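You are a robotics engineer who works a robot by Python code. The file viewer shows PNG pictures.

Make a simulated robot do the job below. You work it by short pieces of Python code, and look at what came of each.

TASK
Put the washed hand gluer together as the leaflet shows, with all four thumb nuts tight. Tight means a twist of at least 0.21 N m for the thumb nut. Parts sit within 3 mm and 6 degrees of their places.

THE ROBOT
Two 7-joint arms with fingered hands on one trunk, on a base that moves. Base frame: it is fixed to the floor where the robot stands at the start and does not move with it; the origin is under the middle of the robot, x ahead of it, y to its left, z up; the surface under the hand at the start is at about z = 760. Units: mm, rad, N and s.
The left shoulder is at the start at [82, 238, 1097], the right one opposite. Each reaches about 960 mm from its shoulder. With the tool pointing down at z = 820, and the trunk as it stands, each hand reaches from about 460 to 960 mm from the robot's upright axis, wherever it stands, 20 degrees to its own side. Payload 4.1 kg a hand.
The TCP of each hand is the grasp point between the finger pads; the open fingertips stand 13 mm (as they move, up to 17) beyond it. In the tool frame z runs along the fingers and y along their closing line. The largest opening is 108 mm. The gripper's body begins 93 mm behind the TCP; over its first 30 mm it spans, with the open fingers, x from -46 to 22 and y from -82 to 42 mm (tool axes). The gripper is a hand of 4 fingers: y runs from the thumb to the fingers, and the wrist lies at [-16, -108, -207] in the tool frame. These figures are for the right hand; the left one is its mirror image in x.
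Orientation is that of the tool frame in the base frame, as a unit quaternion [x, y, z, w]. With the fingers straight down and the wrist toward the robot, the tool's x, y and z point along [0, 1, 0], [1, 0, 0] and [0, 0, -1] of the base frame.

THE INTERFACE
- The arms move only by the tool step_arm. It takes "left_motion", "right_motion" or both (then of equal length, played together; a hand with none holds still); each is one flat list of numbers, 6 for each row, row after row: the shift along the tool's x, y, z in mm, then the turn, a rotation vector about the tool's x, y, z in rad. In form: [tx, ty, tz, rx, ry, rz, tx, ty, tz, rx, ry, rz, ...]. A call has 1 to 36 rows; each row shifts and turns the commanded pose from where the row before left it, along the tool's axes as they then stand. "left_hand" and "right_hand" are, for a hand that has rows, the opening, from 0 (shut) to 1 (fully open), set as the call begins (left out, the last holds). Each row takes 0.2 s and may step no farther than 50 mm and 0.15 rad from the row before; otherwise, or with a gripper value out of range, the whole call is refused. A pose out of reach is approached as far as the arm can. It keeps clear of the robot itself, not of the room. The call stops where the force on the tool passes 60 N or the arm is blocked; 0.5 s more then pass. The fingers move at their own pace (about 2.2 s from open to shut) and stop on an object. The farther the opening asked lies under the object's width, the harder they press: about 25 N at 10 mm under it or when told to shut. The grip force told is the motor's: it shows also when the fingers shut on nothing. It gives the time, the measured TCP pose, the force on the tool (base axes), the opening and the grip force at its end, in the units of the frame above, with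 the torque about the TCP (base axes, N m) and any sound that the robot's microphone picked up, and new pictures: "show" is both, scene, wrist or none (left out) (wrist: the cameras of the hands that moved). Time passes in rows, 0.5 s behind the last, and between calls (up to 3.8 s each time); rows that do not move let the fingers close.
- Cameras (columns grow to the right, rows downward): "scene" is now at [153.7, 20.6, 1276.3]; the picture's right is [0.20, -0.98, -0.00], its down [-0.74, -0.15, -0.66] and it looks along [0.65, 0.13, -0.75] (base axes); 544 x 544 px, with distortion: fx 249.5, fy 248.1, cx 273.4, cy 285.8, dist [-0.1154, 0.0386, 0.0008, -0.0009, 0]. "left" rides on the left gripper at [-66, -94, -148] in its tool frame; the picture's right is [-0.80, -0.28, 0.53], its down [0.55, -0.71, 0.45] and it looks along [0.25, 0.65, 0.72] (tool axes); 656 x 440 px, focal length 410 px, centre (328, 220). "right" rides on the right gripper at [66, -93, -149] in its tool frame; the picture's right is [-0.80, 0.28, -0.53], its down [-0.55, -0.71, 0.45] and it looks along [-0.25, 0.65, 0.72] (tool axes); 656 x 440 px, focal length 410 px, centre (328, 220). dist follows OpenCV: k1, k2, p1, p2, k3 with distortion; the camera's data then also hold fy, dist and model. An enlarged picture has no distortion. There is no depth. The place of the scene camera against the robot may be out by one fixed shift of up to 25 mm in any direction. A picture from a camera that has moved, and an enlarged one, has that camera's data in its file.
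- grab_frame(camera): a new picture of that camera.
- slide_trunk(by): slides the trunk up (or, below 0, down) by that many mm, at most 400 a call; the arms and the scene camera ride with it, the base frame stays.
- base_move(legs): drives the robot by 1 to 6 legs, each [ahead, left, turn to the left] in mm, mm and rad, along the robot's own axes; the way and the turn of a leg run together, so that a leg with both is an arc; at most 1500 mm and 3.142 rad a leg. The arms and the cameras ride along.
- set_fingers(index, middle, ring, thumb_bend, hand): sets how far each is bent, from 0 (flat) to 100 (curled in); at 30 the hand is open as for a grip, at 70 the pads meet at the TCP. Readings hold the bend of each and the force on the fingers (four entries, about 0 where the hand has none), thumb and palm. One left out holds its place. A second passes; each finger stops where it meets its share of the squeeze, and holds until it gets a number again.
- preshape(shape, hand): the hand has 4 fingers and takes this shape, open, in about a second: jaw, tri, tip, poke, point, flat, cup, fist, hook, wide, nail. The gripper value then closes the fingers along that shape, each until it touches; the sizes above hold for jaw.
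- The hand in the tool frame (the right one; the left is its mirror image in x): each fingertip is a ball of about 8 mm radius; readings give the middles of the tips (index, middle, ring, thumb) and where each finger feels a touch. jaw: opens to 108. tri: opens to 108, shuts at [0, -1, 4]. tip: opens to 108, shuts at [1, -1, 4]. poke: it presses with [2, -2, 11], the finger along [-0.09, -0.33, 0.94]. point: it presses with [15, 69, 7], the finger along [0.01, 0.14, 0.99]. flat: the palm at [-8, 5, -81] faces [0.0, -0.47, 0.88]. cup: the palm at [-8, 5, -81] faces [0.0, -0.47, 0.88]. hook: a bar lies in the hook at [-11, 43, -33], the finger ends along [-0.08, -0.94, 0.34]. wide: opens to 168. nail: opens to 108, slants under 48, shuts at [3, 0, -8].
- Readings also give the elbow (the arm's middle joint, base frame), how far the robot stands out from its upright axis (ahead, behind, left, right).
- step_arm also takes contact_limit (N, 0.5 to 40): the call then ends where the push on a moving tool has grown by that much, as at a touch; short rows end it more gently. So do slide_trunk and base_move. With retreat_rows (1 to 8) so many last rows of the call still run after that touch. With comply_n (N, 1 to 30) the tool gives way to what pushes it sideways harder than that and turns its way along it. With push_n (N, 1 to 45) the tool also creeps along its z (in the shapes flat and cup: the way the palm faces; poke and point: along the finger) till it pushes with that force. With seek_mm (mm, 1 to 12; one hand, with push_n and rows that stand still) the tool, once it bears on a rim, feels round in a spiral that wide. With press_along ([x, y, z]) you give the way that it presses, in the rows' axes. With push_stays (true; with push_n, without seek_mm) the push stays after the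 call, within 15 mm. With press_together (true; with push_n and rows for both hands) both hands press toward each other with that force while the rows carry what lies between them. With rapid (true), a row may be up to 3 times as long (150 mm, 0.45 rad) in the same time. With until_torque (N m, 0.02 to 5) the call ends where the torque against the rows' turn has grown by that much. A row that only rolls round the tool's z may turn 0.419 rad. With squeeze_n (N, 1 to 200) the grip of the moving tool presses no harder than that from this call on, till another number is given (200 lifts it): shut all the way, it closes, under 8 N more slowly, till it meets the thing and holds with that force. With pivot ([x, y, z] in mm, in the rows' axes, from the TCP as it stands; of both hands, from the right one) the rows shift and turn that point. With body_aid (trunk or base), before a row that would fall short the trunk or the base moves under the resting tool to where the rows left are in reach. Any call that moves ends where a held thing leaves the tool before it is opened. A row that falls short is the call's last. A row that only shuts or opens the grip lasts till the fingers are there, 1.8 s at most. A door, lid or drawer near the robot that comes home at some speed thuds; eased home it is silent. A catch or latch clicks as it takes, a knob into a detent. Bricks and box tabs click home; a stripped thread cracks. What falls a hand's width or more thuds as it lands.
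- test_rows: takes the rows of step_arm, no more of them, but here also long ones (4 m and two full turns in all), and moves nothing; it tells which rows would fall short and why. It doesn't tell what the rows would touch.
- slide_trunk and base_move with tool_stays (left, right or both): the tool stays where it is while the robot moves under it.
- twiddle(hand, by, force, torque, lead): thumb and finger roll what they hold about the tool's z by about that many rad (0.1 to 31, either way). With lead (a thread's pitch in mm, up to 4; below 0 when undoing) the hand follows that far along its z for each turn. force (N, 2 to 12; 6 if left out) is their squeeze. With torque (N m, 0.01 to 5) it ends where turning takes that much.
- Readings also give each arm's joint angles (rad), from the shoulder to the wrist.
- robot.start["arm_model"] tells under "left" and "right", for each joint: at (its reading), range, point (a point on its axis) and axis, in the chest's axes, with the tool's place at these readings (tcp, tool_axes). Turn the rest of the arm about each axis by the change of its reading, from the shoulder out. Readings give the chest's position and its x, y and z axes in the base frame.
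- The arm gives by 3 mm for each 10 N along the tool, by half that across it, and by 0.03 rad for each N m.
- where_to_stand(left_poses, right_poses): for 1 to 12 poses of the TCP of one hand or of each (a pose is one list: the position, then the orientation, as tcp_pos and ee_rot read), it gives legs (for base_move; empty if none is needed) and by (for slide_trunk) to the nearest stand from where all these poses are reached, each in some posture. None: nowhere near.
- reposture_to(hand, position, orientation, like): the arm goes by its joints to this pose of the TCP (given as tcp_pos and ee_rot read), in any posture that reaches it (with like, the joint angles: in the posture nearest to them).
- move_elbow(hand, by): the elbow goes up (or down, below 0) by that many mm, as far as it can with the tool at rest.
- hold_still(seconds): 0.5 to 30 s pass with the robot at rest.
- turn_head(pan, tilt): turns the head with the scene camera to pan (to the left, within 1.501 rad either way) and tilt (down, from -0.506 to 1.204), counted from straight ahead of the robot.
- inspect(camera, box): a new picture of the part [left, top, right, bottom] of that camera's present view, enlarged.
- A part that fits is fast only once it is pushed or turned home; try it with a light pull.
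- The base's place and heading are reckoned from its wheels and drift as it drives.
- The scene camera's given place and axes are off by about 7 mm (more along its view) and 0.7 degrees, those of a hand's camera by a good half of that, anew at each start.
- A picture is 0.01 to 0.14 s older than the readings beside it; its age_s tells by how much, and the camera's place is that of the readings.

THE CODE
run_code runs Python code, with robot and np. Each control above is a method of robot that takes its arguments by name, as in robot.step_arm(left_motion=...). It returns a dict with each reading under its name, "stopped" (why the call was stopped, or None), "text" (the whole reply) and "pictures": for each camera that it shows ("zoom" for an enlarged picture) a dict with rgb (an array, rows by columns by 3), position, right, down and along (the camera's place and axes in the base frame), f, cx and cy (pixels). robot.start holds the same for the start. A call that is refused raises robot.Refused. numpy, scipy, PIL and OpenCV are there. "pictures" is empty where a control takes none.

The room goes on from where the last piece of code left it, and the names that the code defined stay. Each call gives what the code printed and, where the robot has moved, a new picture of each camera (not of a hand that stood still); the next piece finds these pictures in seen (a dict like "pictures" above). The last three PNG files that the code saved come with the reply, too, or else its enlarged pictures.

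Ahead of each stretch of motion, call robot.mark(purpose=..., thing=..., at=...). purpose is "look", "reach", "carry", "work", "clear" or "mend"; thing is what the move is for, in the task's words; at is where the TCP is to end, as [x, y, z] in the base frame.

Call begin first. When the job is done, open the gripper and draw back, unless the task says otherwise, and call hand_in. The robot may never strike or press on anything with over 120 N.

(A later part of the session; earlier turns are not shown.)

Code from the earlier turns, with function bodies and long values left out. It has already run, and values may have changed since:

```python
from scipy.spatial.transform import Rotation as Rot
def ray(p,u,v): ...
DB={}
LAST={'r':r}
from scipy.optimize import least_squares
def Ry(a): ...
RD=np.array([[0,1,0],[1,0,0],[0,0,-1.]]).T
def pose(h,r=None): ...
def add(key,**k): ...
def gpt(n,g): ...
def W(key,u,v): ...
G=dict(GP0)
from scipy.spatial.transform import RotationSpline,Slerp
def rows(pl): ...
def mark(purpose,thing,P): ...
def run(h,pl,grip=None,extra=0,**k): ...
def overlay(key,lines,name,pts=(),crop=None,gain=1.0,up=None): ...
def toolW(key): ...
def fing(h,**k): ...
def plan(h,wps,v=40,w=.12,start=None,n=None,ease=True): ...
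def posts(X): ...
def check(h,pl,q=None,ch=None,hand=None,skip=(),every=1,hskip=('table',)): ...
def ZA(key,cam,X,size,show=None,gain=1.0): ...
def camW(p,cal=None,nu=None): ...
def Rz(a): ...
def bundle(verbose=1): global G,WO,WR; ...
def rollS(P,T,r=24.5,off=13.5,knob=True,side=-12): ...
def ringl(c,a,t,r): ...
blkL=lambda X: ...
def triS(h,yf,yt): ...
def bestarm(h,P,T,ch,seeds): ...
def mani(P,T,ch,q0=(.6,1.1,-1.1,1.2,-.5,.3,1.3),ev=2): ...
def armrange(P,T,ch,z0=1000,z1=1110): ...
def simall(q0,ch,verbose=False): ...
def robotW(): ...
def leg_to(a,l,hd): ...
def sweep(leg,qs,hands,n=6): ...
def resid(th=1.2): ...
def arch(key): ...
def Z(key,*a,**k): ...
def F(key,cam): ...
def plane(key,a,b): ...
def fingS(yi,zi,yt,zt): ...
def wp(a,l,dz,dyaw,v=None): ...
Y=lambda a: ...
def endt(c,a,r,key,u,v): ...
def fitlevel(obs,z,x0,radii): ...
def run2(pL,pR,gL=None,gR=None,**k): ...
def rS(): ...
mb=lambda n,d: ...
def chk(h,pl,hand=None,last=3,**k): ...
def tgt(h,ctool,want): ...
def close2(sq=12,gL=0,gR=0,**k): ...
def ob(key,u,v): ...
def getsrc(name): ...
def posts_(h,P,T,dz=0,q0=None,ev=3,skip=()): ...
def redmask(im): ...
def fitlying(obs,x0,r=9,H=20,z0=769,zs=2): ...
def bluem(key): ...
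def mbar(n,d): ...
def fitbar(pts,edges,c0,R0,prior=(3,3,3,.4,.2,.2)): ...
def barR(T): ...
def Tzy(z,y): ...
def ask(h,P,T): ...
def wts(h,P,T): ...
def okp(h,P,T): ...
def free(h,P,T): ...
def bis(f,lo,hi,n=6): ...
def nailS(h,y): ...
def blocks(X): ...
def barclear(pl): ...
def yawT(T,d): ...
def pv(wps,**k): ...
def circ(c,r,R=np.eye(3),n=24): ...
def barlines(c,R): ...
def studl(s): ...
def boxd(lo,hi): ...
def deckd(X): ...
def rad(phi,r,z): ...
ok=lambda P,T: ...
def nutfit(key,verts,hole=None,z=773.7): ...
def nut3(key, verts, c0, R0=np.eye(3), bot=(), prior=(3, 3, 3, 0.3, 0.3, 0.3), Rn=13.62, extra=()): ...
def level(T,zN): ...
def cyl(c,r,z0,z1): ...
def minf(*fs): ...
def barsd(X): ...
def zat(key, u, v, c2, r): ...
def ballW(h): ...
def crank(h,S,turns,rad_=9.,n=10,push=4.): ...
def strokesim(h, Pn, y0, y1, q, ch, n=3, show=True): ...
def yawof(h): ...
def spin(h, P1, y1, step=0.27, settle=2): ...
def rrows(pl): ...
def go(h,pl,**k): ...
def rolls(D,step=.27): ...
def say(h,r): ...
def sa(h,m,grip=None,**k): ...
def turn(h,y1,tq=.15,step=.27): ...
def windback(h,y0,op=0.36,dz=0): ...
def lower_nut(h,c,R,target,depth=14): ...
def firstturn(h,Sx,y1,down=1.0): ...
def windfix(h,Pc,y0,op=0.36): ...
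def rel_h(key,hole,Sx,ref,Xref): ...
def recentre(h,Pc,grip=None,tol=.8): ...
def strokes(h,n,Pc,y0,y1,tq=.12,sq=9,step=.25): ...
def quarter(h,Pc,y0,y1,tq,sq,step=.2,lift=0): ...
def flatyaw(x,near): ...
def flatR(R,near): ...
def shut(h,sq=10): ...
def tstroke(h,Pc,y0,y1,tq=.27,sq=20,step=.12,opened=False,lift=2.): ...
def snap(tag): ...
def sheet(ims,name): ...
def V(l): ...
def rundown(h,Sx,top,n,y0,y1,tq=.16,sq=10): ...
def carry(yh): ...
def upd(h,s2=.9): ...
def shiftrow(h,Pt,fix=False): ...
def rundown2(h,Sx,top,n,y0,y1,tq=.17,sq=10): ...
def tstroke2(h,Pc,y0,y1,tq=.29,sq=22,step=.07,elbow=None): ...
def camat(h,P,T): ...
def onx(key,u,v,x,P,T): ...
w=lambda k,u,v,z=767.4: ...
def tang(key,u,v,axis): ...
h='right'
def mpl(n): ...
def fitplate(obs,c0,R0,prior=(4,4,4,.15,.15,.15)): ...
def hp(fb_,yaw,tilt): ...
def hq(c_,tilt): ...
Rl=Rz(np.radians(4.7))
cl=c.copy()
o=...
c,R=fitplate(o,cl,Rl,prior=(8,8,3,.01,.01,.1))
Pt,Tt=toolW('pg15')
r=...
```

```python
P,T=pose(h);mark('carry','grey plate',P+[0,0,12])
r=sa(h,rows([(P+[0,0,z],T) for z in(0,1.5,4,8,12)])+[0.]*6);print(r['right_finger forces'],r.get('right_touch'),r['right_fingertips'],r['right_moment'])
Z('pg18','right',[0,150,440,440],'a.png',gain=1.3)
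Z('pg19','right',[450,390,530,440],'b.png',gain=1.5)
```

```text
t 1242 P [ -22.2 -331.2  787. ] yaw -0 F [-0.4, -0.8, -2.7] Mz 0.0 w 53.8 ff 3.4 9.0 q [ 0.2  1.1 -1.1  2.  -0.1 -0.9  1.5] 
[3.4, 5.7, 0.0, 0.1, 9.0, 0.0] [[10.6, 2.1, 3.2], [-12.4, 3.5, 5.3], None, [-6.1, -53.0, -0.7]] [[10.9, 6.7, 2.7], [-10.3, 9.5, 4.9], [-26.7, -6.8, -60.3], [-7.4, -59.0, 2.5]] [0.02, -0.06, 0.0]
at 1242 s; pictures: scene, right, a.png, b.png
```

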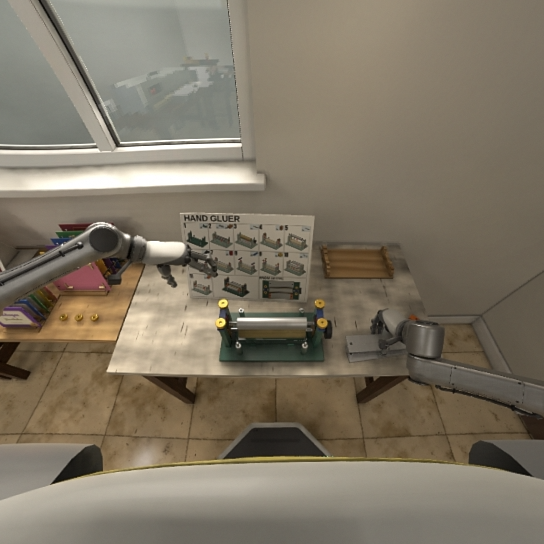

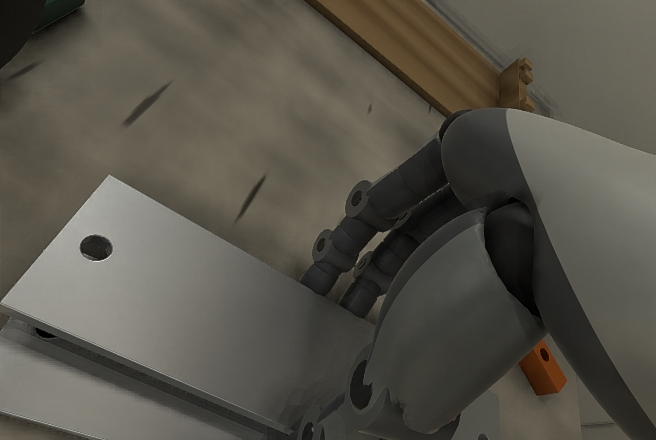

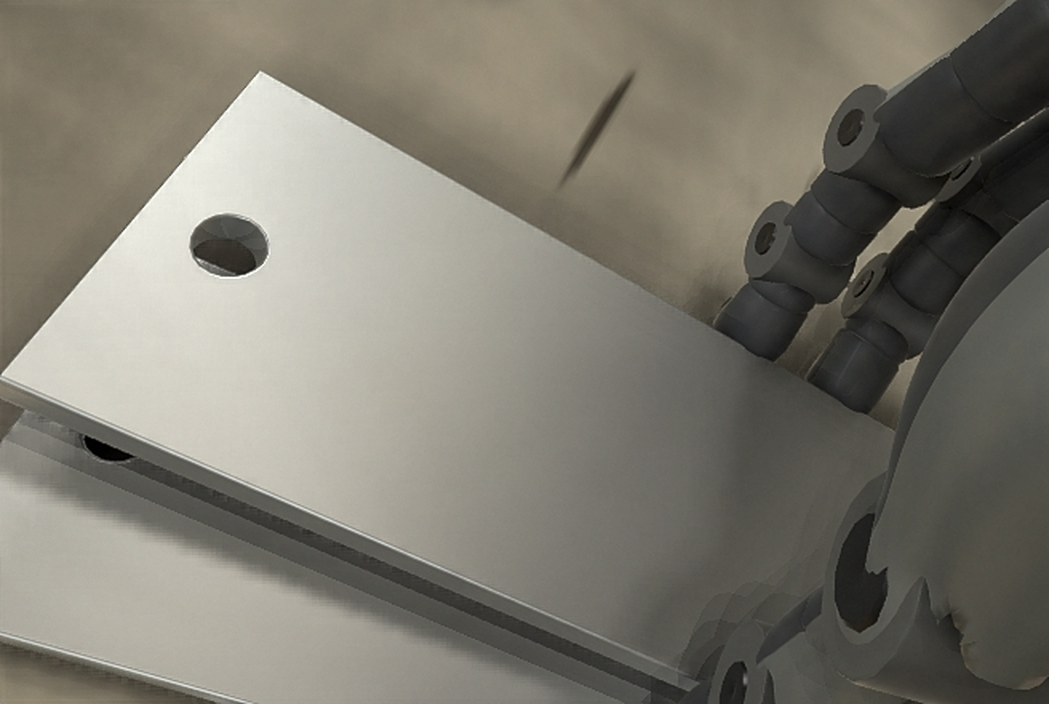

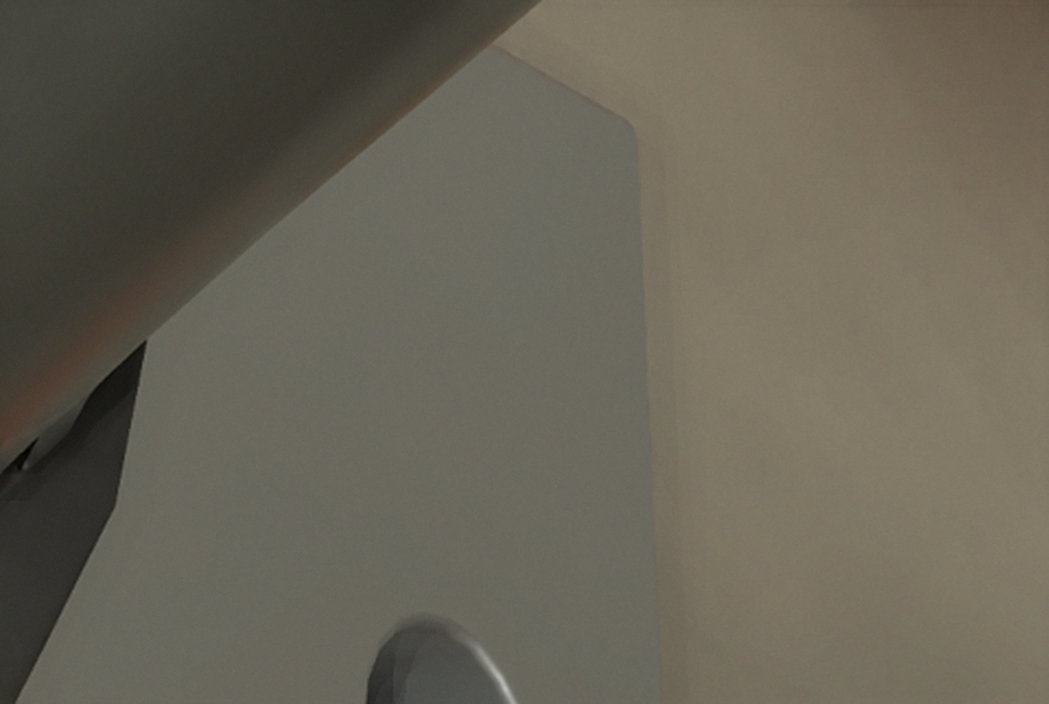

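```python
def inhand(key,c,R):
    Pt,Tt=toolW(key);print('  tips in plate',[(R.T@(Pt+Tt@np.array(t)-c)).round(1).tolist() for i,t in enumerate(LAST['r'][h+'_fingertips']) if i!=2],'hand in plate',np.degrees(Rot.from_matrix(R.T@Tt@RD.T).as_rotvec()).round(1));return Tt.T@(c-Pt),Tt.T@R
o=[('pg18','hL',230,245),('pg19','fR',636,123),('pg19','far',497,44),('pg19','right',662,700),('pg18','fL',260,71),('pg18','nL',1,373),('pg18','far',700,315),('pg18','far',895,430),('pg18','near',400,549),('pg18','near',680,674),('pg18','near_b',680,690),('pg18','near_b',2,398)]
c,R=fitplate(o,cl+[0,0,12],Rl,prior=(8,8,5,.1,.1,.1));rel=inhand('pg18',c,R)
```

```text
centre [ -46.32 -335.28  786.09] rot(a,l,z) [1.8  1.89 2.85] sd [0.13 0.19 0.45] [0.19 0.58 0.11] res [ 0.1  0.1  0.1  0.   0.4  0.5 -0.7 -0.1 -0.2  0.2  0.4  0.2]
   holes(bottom) [ -51.3 -239.2  781.9] [ -41.8 -430.9  775.7]
  tips in plate [[32.1, 13.2, -2.0], [33.7, -8.2, -3.6], [-34.6, -1.2, -2.1]] hand in plate [-1.5 -0.7 -3.3]
at 1242 s; pictures: none, as the robot has not moved
```

```python
def hpose(c_,R_,rel):
    T_=R_@rel[1].T;return np.array(c_,float)-T_@rel[0],T_
def plateS(rel):
    S_=[np.r_[rel[0]+rel[1]@np.array([x,y,-3.7]),3.7] for x in(-24.3,0,24.3) for y in np.linspace(-104.3,104.3,15)];return np.array(S_),['plate']*len(S_)
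def joinS(a,b):return np.r_[a[0],b[0]],list(a[1])+list(b[1])
gy=np.degrees(G['gyaw']);Rr=Rz(G['gyaw'])@Ry(np.radians(4))
cR=(gpt('pin_LB',G)+gpt('pin_RB',G))/2
Pt,Tt=toolW('pg18')
wp_=[hpose(c+[6,0,35],R,rel)+(22,),hpose([20,-315,915],Rz(np.radians(1)),rel)+(40,),hpose([52,-220,952],Rz(0),rel)+(40,),hpose([58,-70,950],Rz(G['gyaw']),rel)+(40,),hpose(cR+[11,0,72],Rr,rel)+(25,),hpose(cR+[8,0,15.5],Rr,rel)+(14,)]
pl=plan(h,wp_,w=.05,start=(Pt,Tt))
HS=joinS(triS(h,8,-59),plateS(rel))
Q=check(h,pl,hand=HS,every=2)
```

```text
0 [ -22. -331.  786.] [ 0.18  1.07 -1.12  1.96 -0.07 -0.85  1.46] lim4 0.56 el [-342. -565. 1141.] (160, 'wrist', 'table') (31, 'plate', 'knob') 
2 [ -17. -331.  814.] [ 0.21  1.12 -1.12  2.03 -0.01 -0.9   1.45] lim4 0.48 el [-335. -574. 1158.] (187, 'wrist', 'table') (31, 'plate', 'knob') 
4 [  10. -326.  871.] [ 0.31  1.17 -1.1   2.14  0.1  -1.01  1.42] lim4 0.37 el [-311. -581. 1183.] (201, 'wrist', 'nuts') (33, 'plate', 'knob') 
6 [  54. -299.  928.] [ 0.47  1.13 -1.09  2.19  0.24 -1.18  1.39] lim4 0.32 el [-263. -568. 1191.] (194, 'wrist', 'nuts') (53, 'plate', 'nuts') 
8 [  76. -227.  952.] [ 0.61  0.97 -1.12  2.2   0.28 -1.39  1.41] lim4 0.32 el [-207. -524. 1166.] (173, 'wrist', 'nuts') (23, 'plate', 'nuts') 
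10 [  81. -147.  952.] [ 0.69  0.77 -1.18  2.14  0.26 -1.54  1.46] lim4 0.37 el [-163. -461. 1135.] (157, 'wrist', 'nuts') (19, 'thumb', 'nuts') 
12 [ 83. -73. 951.] [ 0.76  0.58 -1.22  2.05  0.24 -1.65  1.5 ] lim6 0.36 el [-131. -395. 1116.] (159, 'fore', 'nuts') (22, 'plate', 'nuts') 
14 [ 83. -25. 940.] [ 0.8   0.46 -1.25  1.95  0.26 -1.67  1.52] lim6 0.33 el [-116. -349. 1107.] (147, 'fore', 'nuts') (13, 'plate', 'nuts') 
16 [ 82.  10. 912.] [ 0.8   0.37 -1.27  1.83  0.27 -1.64  1.53] lim6 0.37 el [-114. -316. 1097.] (127, 'fore', 'nuts') (17, 'plate', 'nuts') 
18 [ 81.  10. 884.] [ 0.78  0.36 -1.3   1.78  0.24 -1.58  1.55] lim6 0.43 el [-122. -315. 1088.] (109, 'fore', 'nuts') (16, 'thumb', 'silver') 
20 [ 79.  10. 860.] [ 0.75  0.35 -1.33  1.73  0.21 -1.53  1.56] lim6 0.48 el [-129. -313. 1081.] (92, 'fore', 'nuts') (4, 'thumb', 'silver') 
21 [ 79.  10. 855.] [ 0.75  0.35 -1.34  1.72  0.2  -1.52  1.56] lim6 0.49 el [-130. -312. 1079.] (89, 'fore', 'nuts') (2, 'thumb', 'silver')
at 1242 s; pictures: none, as the robot has not moved
```

```python
wp_=[hpose(c+[6,0,35],R,rel)+(20,),hpose([20,-315,915],Rz(np.radians(1)),rel)+(36,),hpose([54,-220,954],Rz(0),rel)+(36,),hpose([60,-50,954],Rz(G['gyaw']),rel)+(36,),hpose(cR+[13,-2,88],Rr,rel)+(22,),hpose(cR+[9,0,16.5],Rr,rel)+(14,)]
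pl=plan(h,wp_,w=.05,start=(Pt,Tt))
chk(h,pl[:-4],hand=HS)
mark('carry','grey plate',pl[-1][0])
r=run(h,pl);print(r['right_fingertips'])
Z('pr1','right',[0,120,440,440],'a.png',gain=1.3)
Z('pr2','left',[395,120,515,300],'b.png',gain=1.8)
ZA('pr3','scene',cR+[0,0,5],100,'c.png',1.2)
```

```text
right 20 rows; min lim 0.31 min clear [(17, 'plate', 'bars', '19'), (17, 'plate', 'nuts', '16')] q_end [ 0.79  0.37 -1.29  1.81  0.26 -1.61  1.54]
right t 1247.8 P [ 79.21  11.32 855.  ] F [ 0.31 -1.02 -3.4 ] M [ 0.01 -0.06  0.06] w 53.2 grip 10.8 ff [4.1, 6.9, 0.1, 0.1, 10.7, 0.1]
   q [0.754, 0.351, -1.342, 1.717, 0.206, -1.52, 1.566] elbow [-130.6  -312.62 1076.4 ] chest z 1340.0
   right_touch [[7.4, 1.1, 3.7], [-12.6, 2.3, 4.0], None, [-7.7, -53.9, 1.0]]
   err [-0.77  1.8  -0.91] rot deg [-0.25  0.24 -0.01]
    ["right joints allow a turn about the tool's z of: [0.873, -1.396]"]
[[8.0, 5.8, 3.9], [-10.9, 6.7, 3.9], [-26.7, -6.8, -60.3], [-7.2, -60.0, 2.2]]
at 1248 s; pictures: scene, right, a.png, b.png, c.png
```

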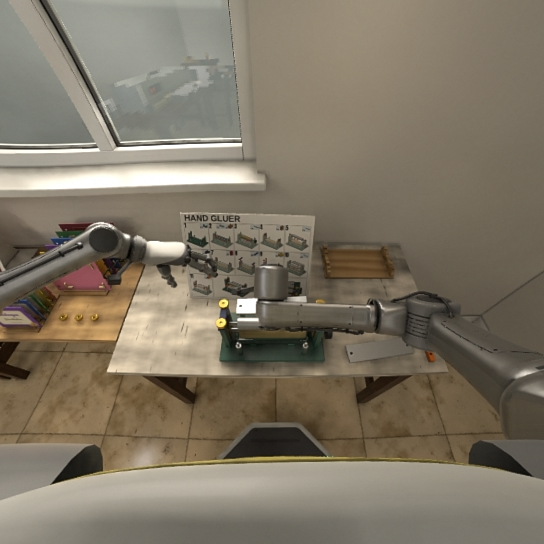

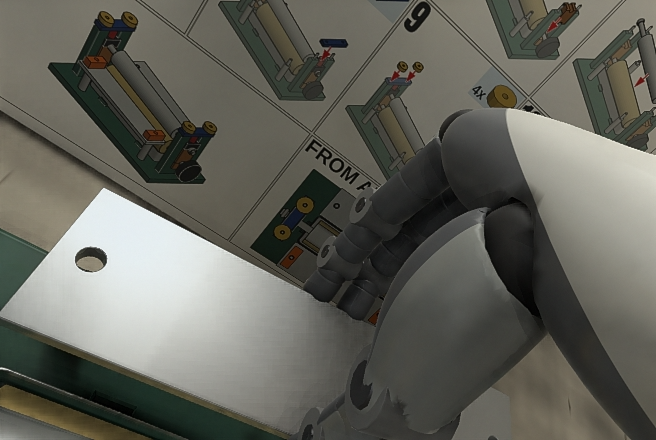

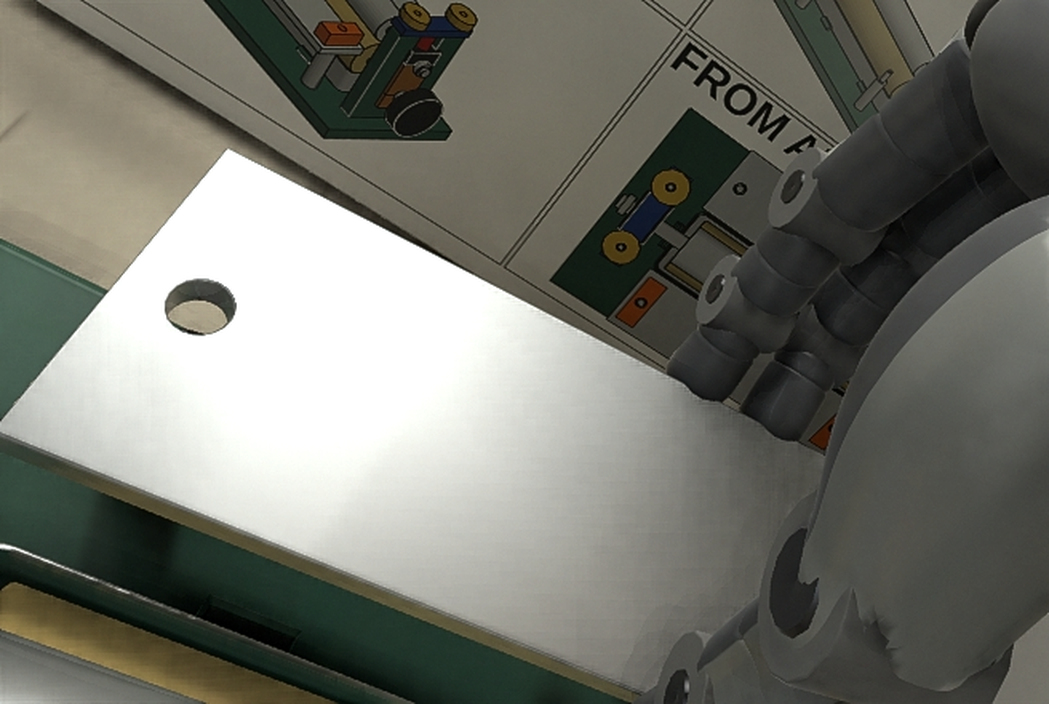

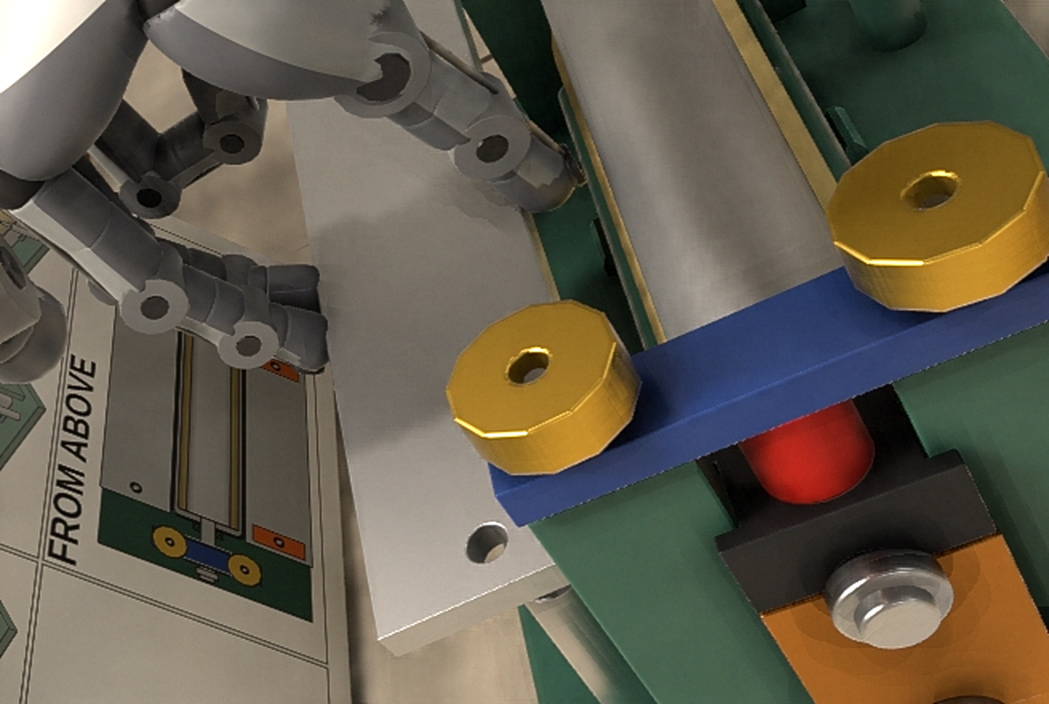

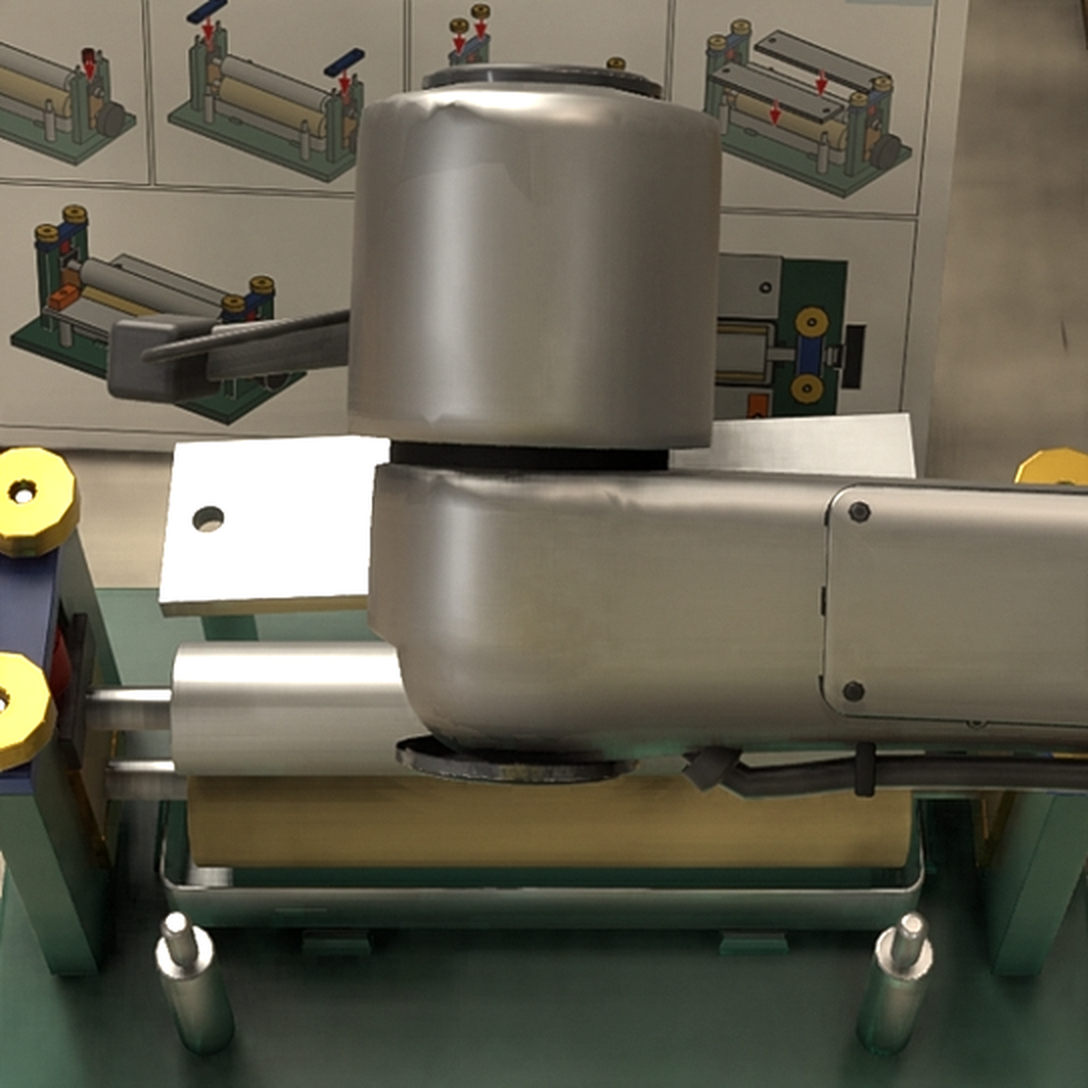

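```python
Z('pr4','scene',[216,290,262,352],'a.png',gain=.9)
Z('pr5','left',[500,70,640,215],'b.png',gain=1.8)
Z('pr6','right',[450,380,540,440],'c.png',gain=1.3)
```

```text
at 1248 s; pictures: a.png, b.png, c.png
```

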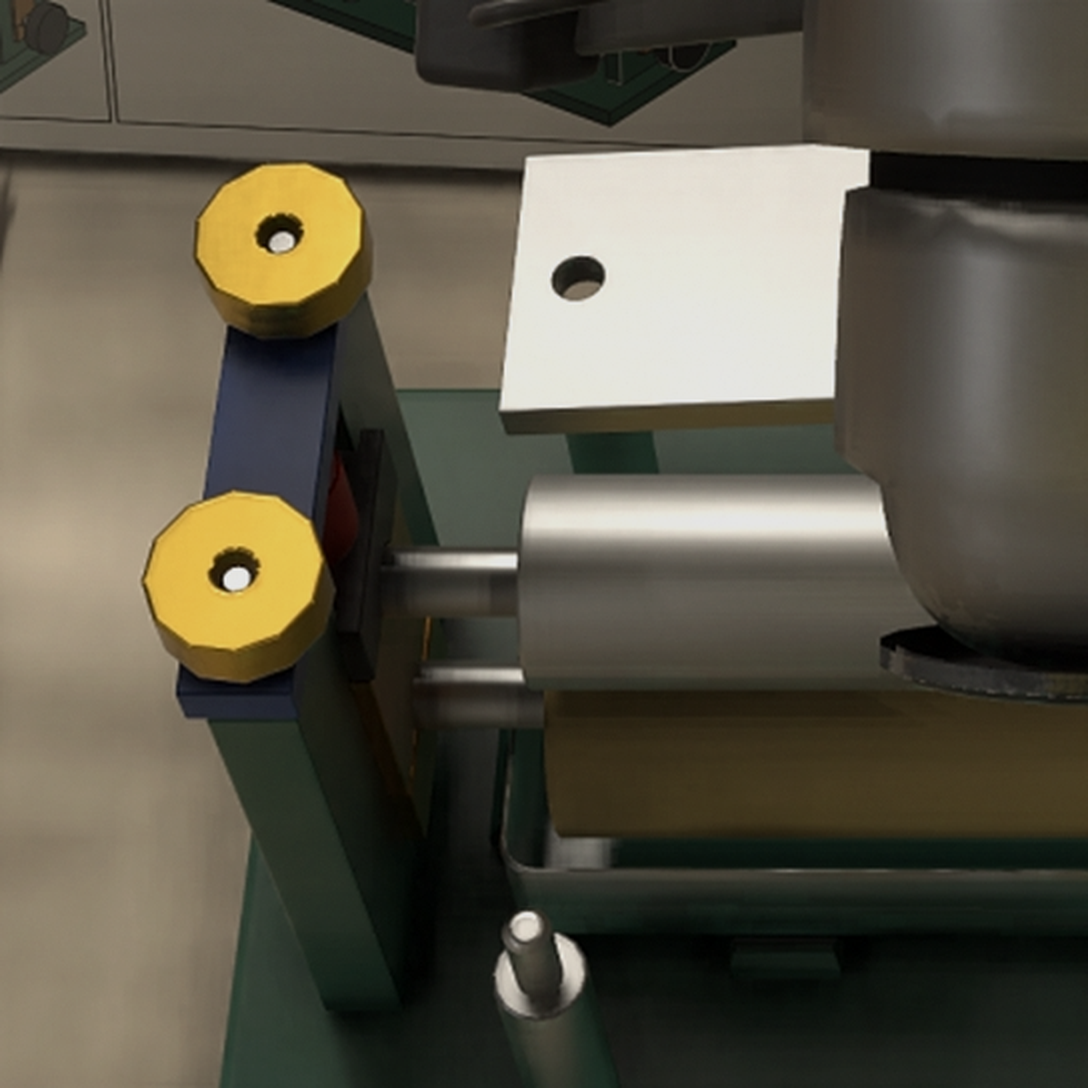

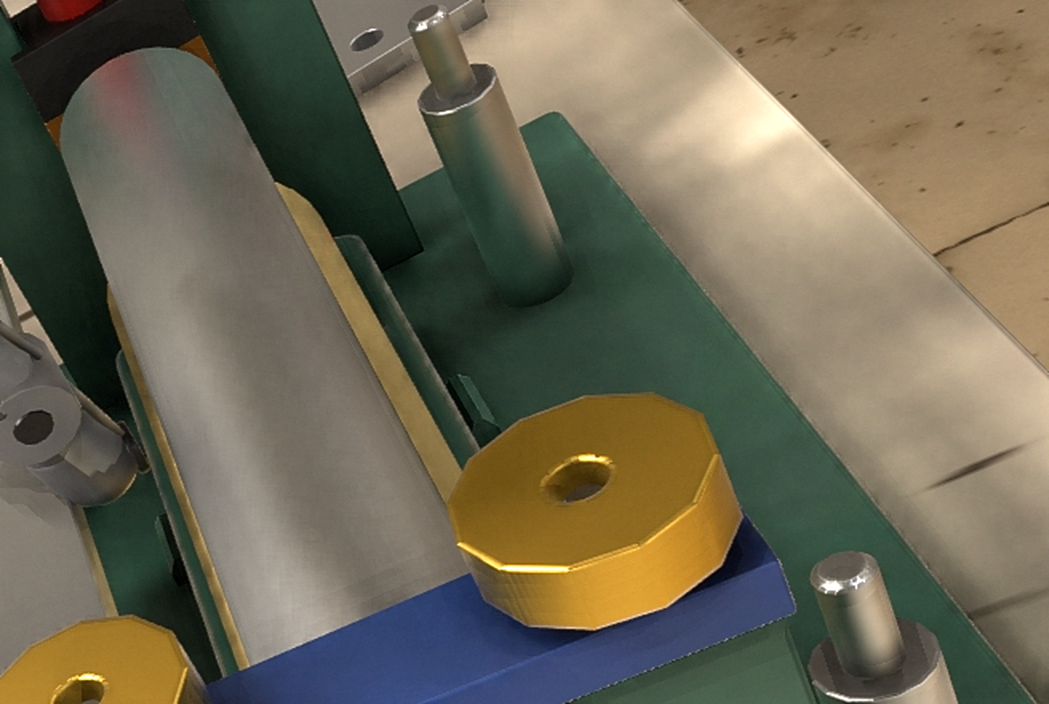

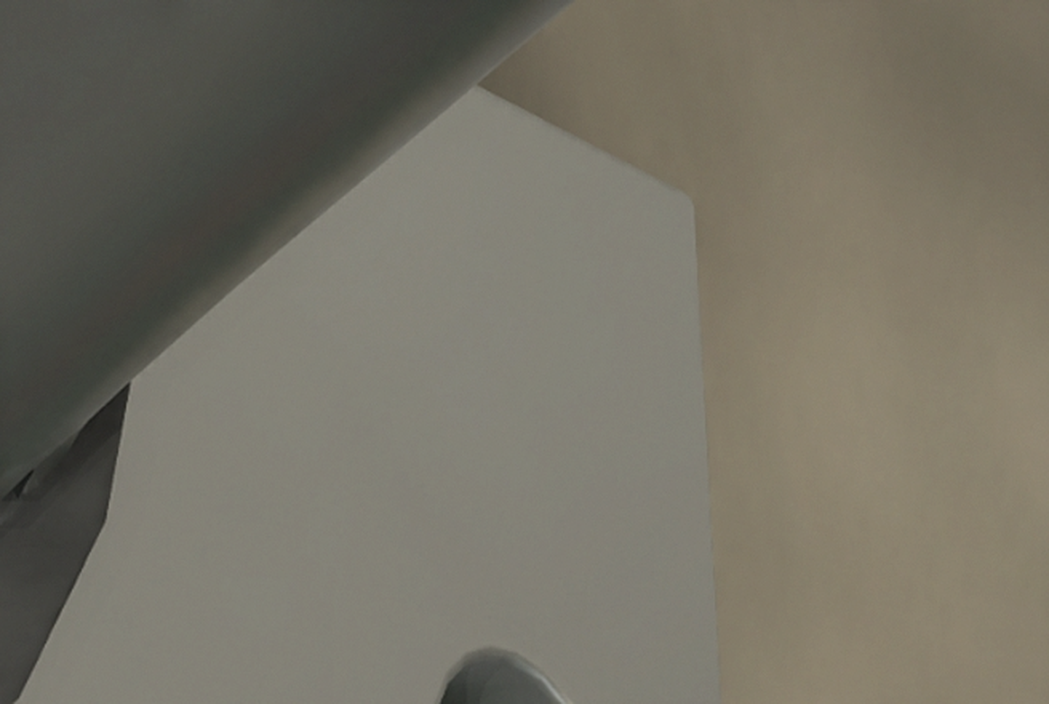

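```python
def fitplate2(obs,c0,R0,free='right',prior=(8,8,8,.15,.15,.15),model=None,edges=None):
    model=model or mpl;edges=edges or {'far':1,'near':1,'left':0,'right':0}
    rs=[(ray(*W(k,u,v)),n,DB[k]['cam']==free) for k,n,u,v in obs]
    def res(x,each=False):
        R=Rot.from_rotvec(x[3:6]).as_matrix()@R0;D=Rot.from_rotvec(x[9:12]).as_matrix();o=[];ee=[]
        for (p,d),n,fr in rs:
            if fr:p=p+x[6:9];d=D@d
            q=x[:3]+R@model(n)-p;b=n.replace('_b','');s_=.2 if fr else .25
            if b in edges:m=np.cross(d,R[:,edges[b]]);e=q@m/np.linalg.norm(m);o.append(e/s_);ee.append(e)
            else:e=q-d*(q@d);o+=list(e/s_);ee.append(np.linalg.norm(e))
        if each:return np.round(ee,1)
        return np.r_[o,(x[:6]-np.r_[c0,0,0,0])/prior,x[6:9]/1.2,x[9:12]/.005]
    s=least_squares(res,np.r_[c0,np.zeros(9)]);sd=np.sqrt(np.diag(np.linalg.inv(s.jac.T@s.jac)));x=s.x;R=Rot.from_rotvec(x[3:6]).as_matrix()@R0
    print('centre',x[:3].round(2),'rot(a,l,z)',np.degrees(Rot.from_matrix(R).as_rotvec()).round(2),'sd',sd[:3].round(2),np.degrees(sd[3:6]).round(2),'\n  nuis',x[6:9].round(1),np.degrees(x[9:]).round(2),'res',res(x,True))
    k=[o[0] for o in obs if DB[o[0]]['cam']==free][0];Pt,Tt=toolW(k);pc=camW(DB[k])['position'];D=Rot.from_rotvec(x[9:12]).as_matrix()
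    return x[:3],R,pc+x[6:9]+D@(Pt-pc),D@Tt
add('pr4',pin_LF=(526,926),psh_LF=(540,974),stud_LB=(281,243),stud_LF=(236,579));add('pr3',pin_RF=(912,923),psh_RF=(904,952))
add('pr5',pin_RF=(427,16),pin_LF=(843,567),psh_RF=(458,89))
bundle(0)
o=[('pr4','hL',579,278),('pr4','fL',526,156),('pr4','nL',500,411),('pr4','nL_b',506,435),('pr4','near',832,399),('pr4','near_b',832,425),('pr3','fR',908,414),('pr3','far',720,421),('pr3','right',915,477),
('pr2','hL',488,542),('pr2','fL',379,639),('pr2','fL_b',393,656),('pr2','left',553,564),('pr2','far',291,130),('pr2','near',523,215),('pr2','near',549,300),
('pr1','hL',200,307),('pr1','fL',228,149),('pr1','far',660,372),('pr1','near',2,433),('pr1','near',630,690),('pr1','left',2,421),('pr6','fR',694,198),('pr6','right',719,700)]
c,R,Pt,Tt=fitplate2(o,cR+[9,0,16],Rr)
def holes(c,R,sfx):
    for s_ in'LR':print('  hole',s_,(c+R@mpl('h%s_b'%s_)-gpt('pin_'+s_+sfx,G)).round(2))
holes(c,R,'B');rel=(Tt.T@(c-Pt),Tt.T@R)
print([(R.T@(Pt+Tt@np.array(t)-c)).round(1).tolist() for t in LAST['r'][h+'_fingertips']],np.degrees(Rot.from_matrix(R.T@Tt@RD.T).as_rotvec()).round(1))
```

```text
centre [ 53.77   8.31 853.77] rot(a,l,z) [-3.29  3.85 -0.1 ] sd [0.17 0.1  0.32] [0.18 0.27 0.1 ] 
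  nuis [-0.1 -1.   0.1] [ 0.51 -0.1   0.28] res [ 0.2  0.4  0.1  0.2 -0.1  0.5  0.3  0.1  0.2  0.1  0.4  0.8 -0.1  0.1 -0.3 -0.7  0.2  0.2  0.2 -0.4 -0.1 -0.2  0.2 -0. ]
  hole L [6.09 0.81 0.75]
  hole R [ 8.02  1.01 11.77]
[[32.7, 10.6, -2.1], [32.5, -8.4, -2.8], [17.6, -25.7, 60.7], [-33.9, -0.7, -1.3]] [ 2.1 -0.3 -3.5]
at 1248 s; pictures: none, as the robot has not moved
```

```python
Rr=Rz(G['gyaw'])@Ry(np.radians(1.2))
pl=plan(h,[hpose(c+[-.5,-.4,-1],Slerp([0,1],Rot.from_matrix([R,Rr]))(.75).as_matrix(),rel)+(3,),hpose(cR+[2.4,0,7.3+2.4],Rr,rel)+(2.5,)],w=.025,start=(Pt,Tt))
mark('carry','grey plate',pl[-1][0])
r=run(h,pl,contact_limit=4.);print(r['right_fingertips'])
def views(i):
    Z('v%dr'%i,'right',[0,120,440,440]);Z('v%dr2'%i,'right',[450,380,540,440]);Z('v%dl2'%i,'left',[500,70,640,215]);Z('v%ds2'%i,'scene',[280,290,326,352])
    Z('v%ds'%i,'scene',[216,290,262,352],'a.png',gain=.9);Z('v%dl'%i,'left',[395,120,515,300],'b.png',gain=1.8);Z('v%ds2'%i,'scene',[280,290,326,352],'c.png',gain=1.1)
views(1)
```

```text
right t 1249.5 P [ 75.23   7.86 852.2 ] F [-0.84 -0.17 -2.8 ] M [ 0.   -0.07  0.  ] w 53.2 grip 10.6 ff [4.2, 6.9, 0.1, 0.0, 10.7, 0.0]
   q [0.714, 0.375, -1.342, 1.751, 0.134, -1.48, 1.606] elbow [-139.13 -323.24 1069.6 ] chest z 1340.0
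   right_touch [[6.7, 0.7, 3.7], [-12.4, 1.5, 3.7], None, [-6.3, -53.9, 1.1]]
   err [ 0.15 -1.64  1.38] rot deg [-0.68  0.6  -0.28]
    ["right joints allow a turn about the tool's z of: [1.047, -1.745]"]
[[8.0, 5.8, 3.9], [-10.9, 6.7, 3.9], [-26.7, -6.8, -60.3], [-7.2, -60.0, 2.2]]
at 1250 s; pictures: scene, right, a.png, b.png, c.png
```

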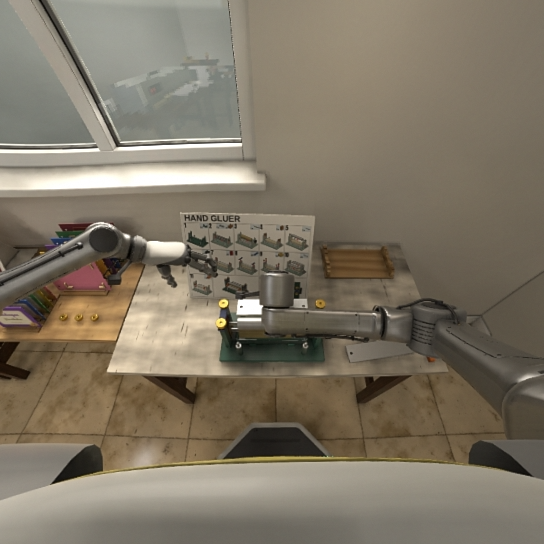

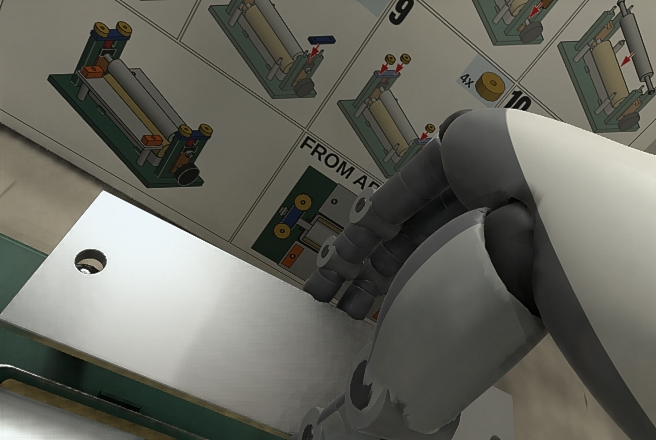

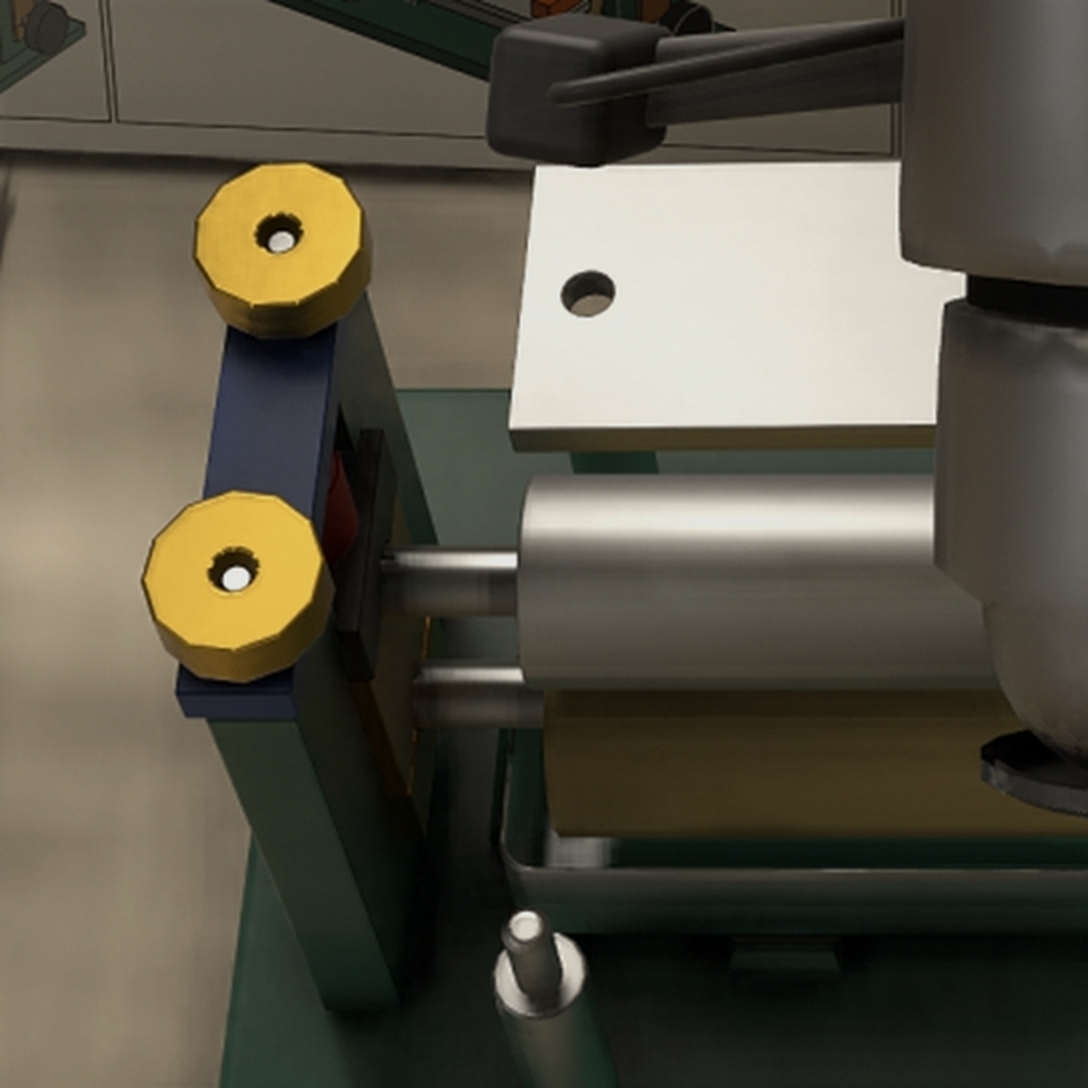

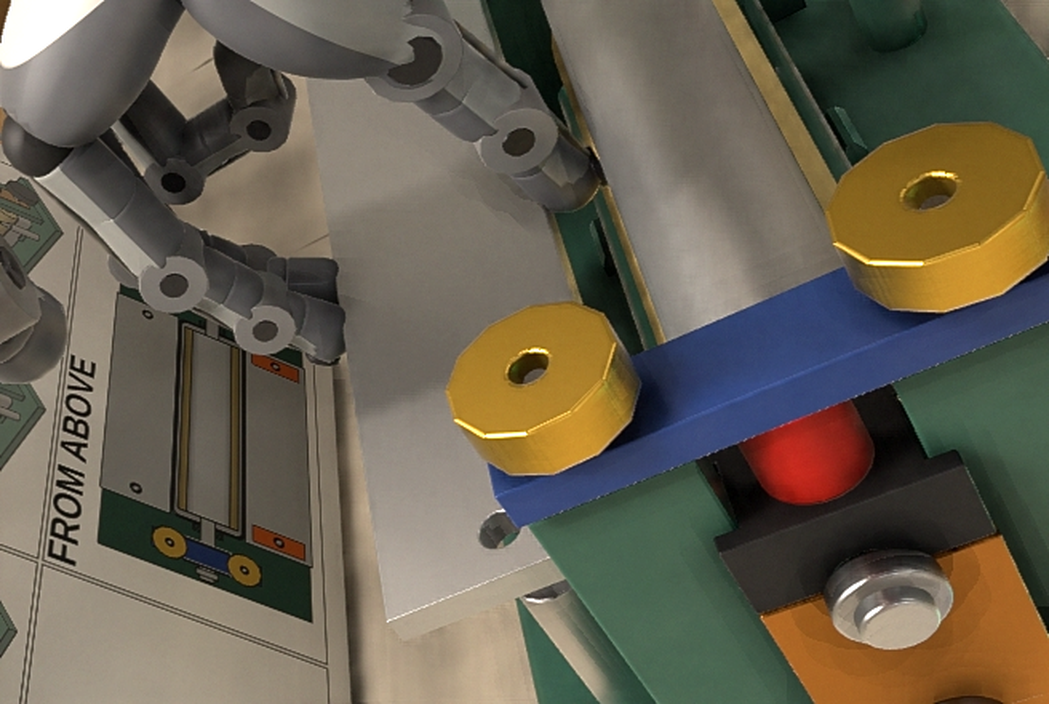

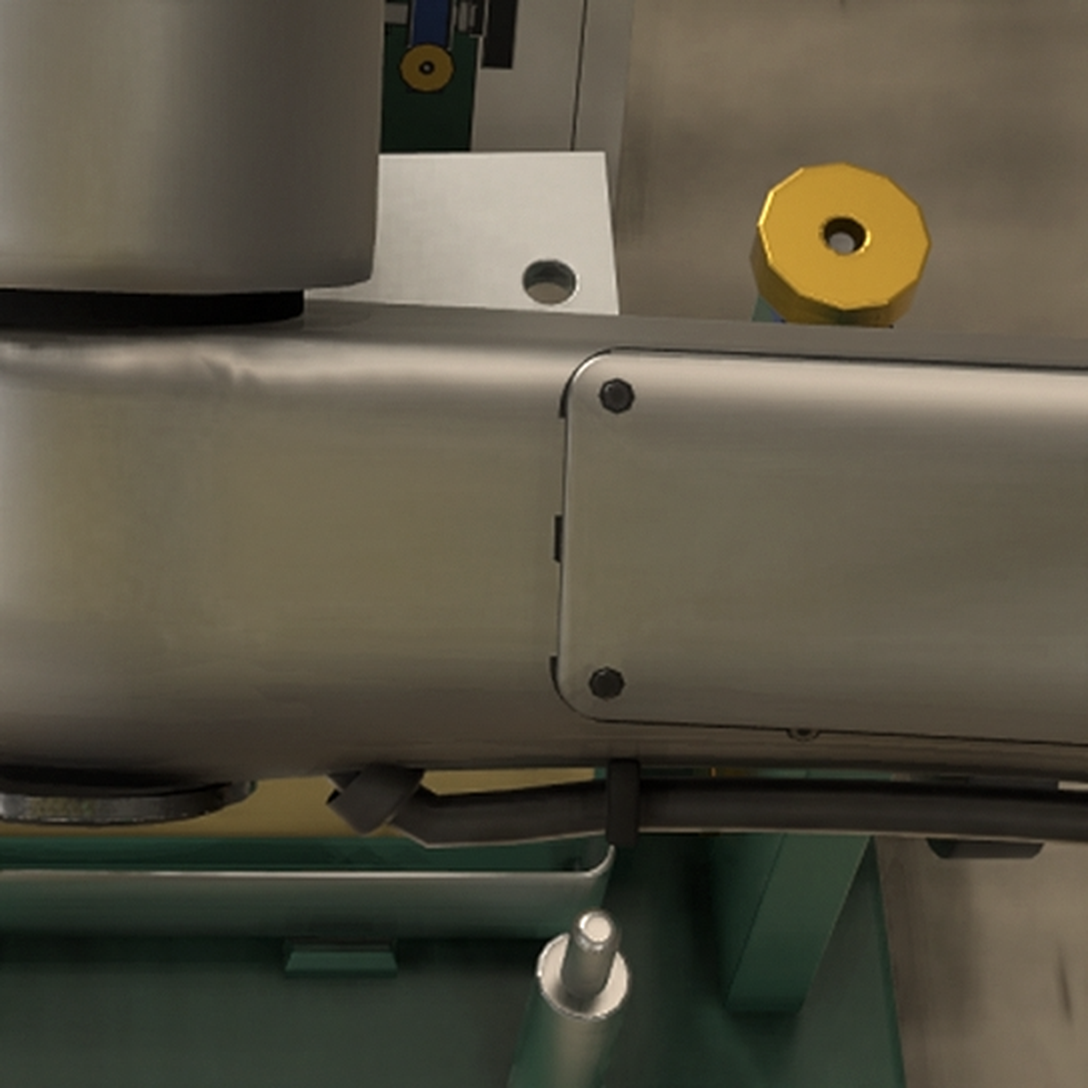

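```python
def show(key,name,gain=1.):overlay(key,[],name,gain=gain)
show('v1r','a.png',1.1);show('v1r2','b.png',1.3);Z('v1r3','right',[55,225,130,290],'c.png',gain=1.2)
```

```text
at 1250 s; pictures: a.png, b.png, c.png
```

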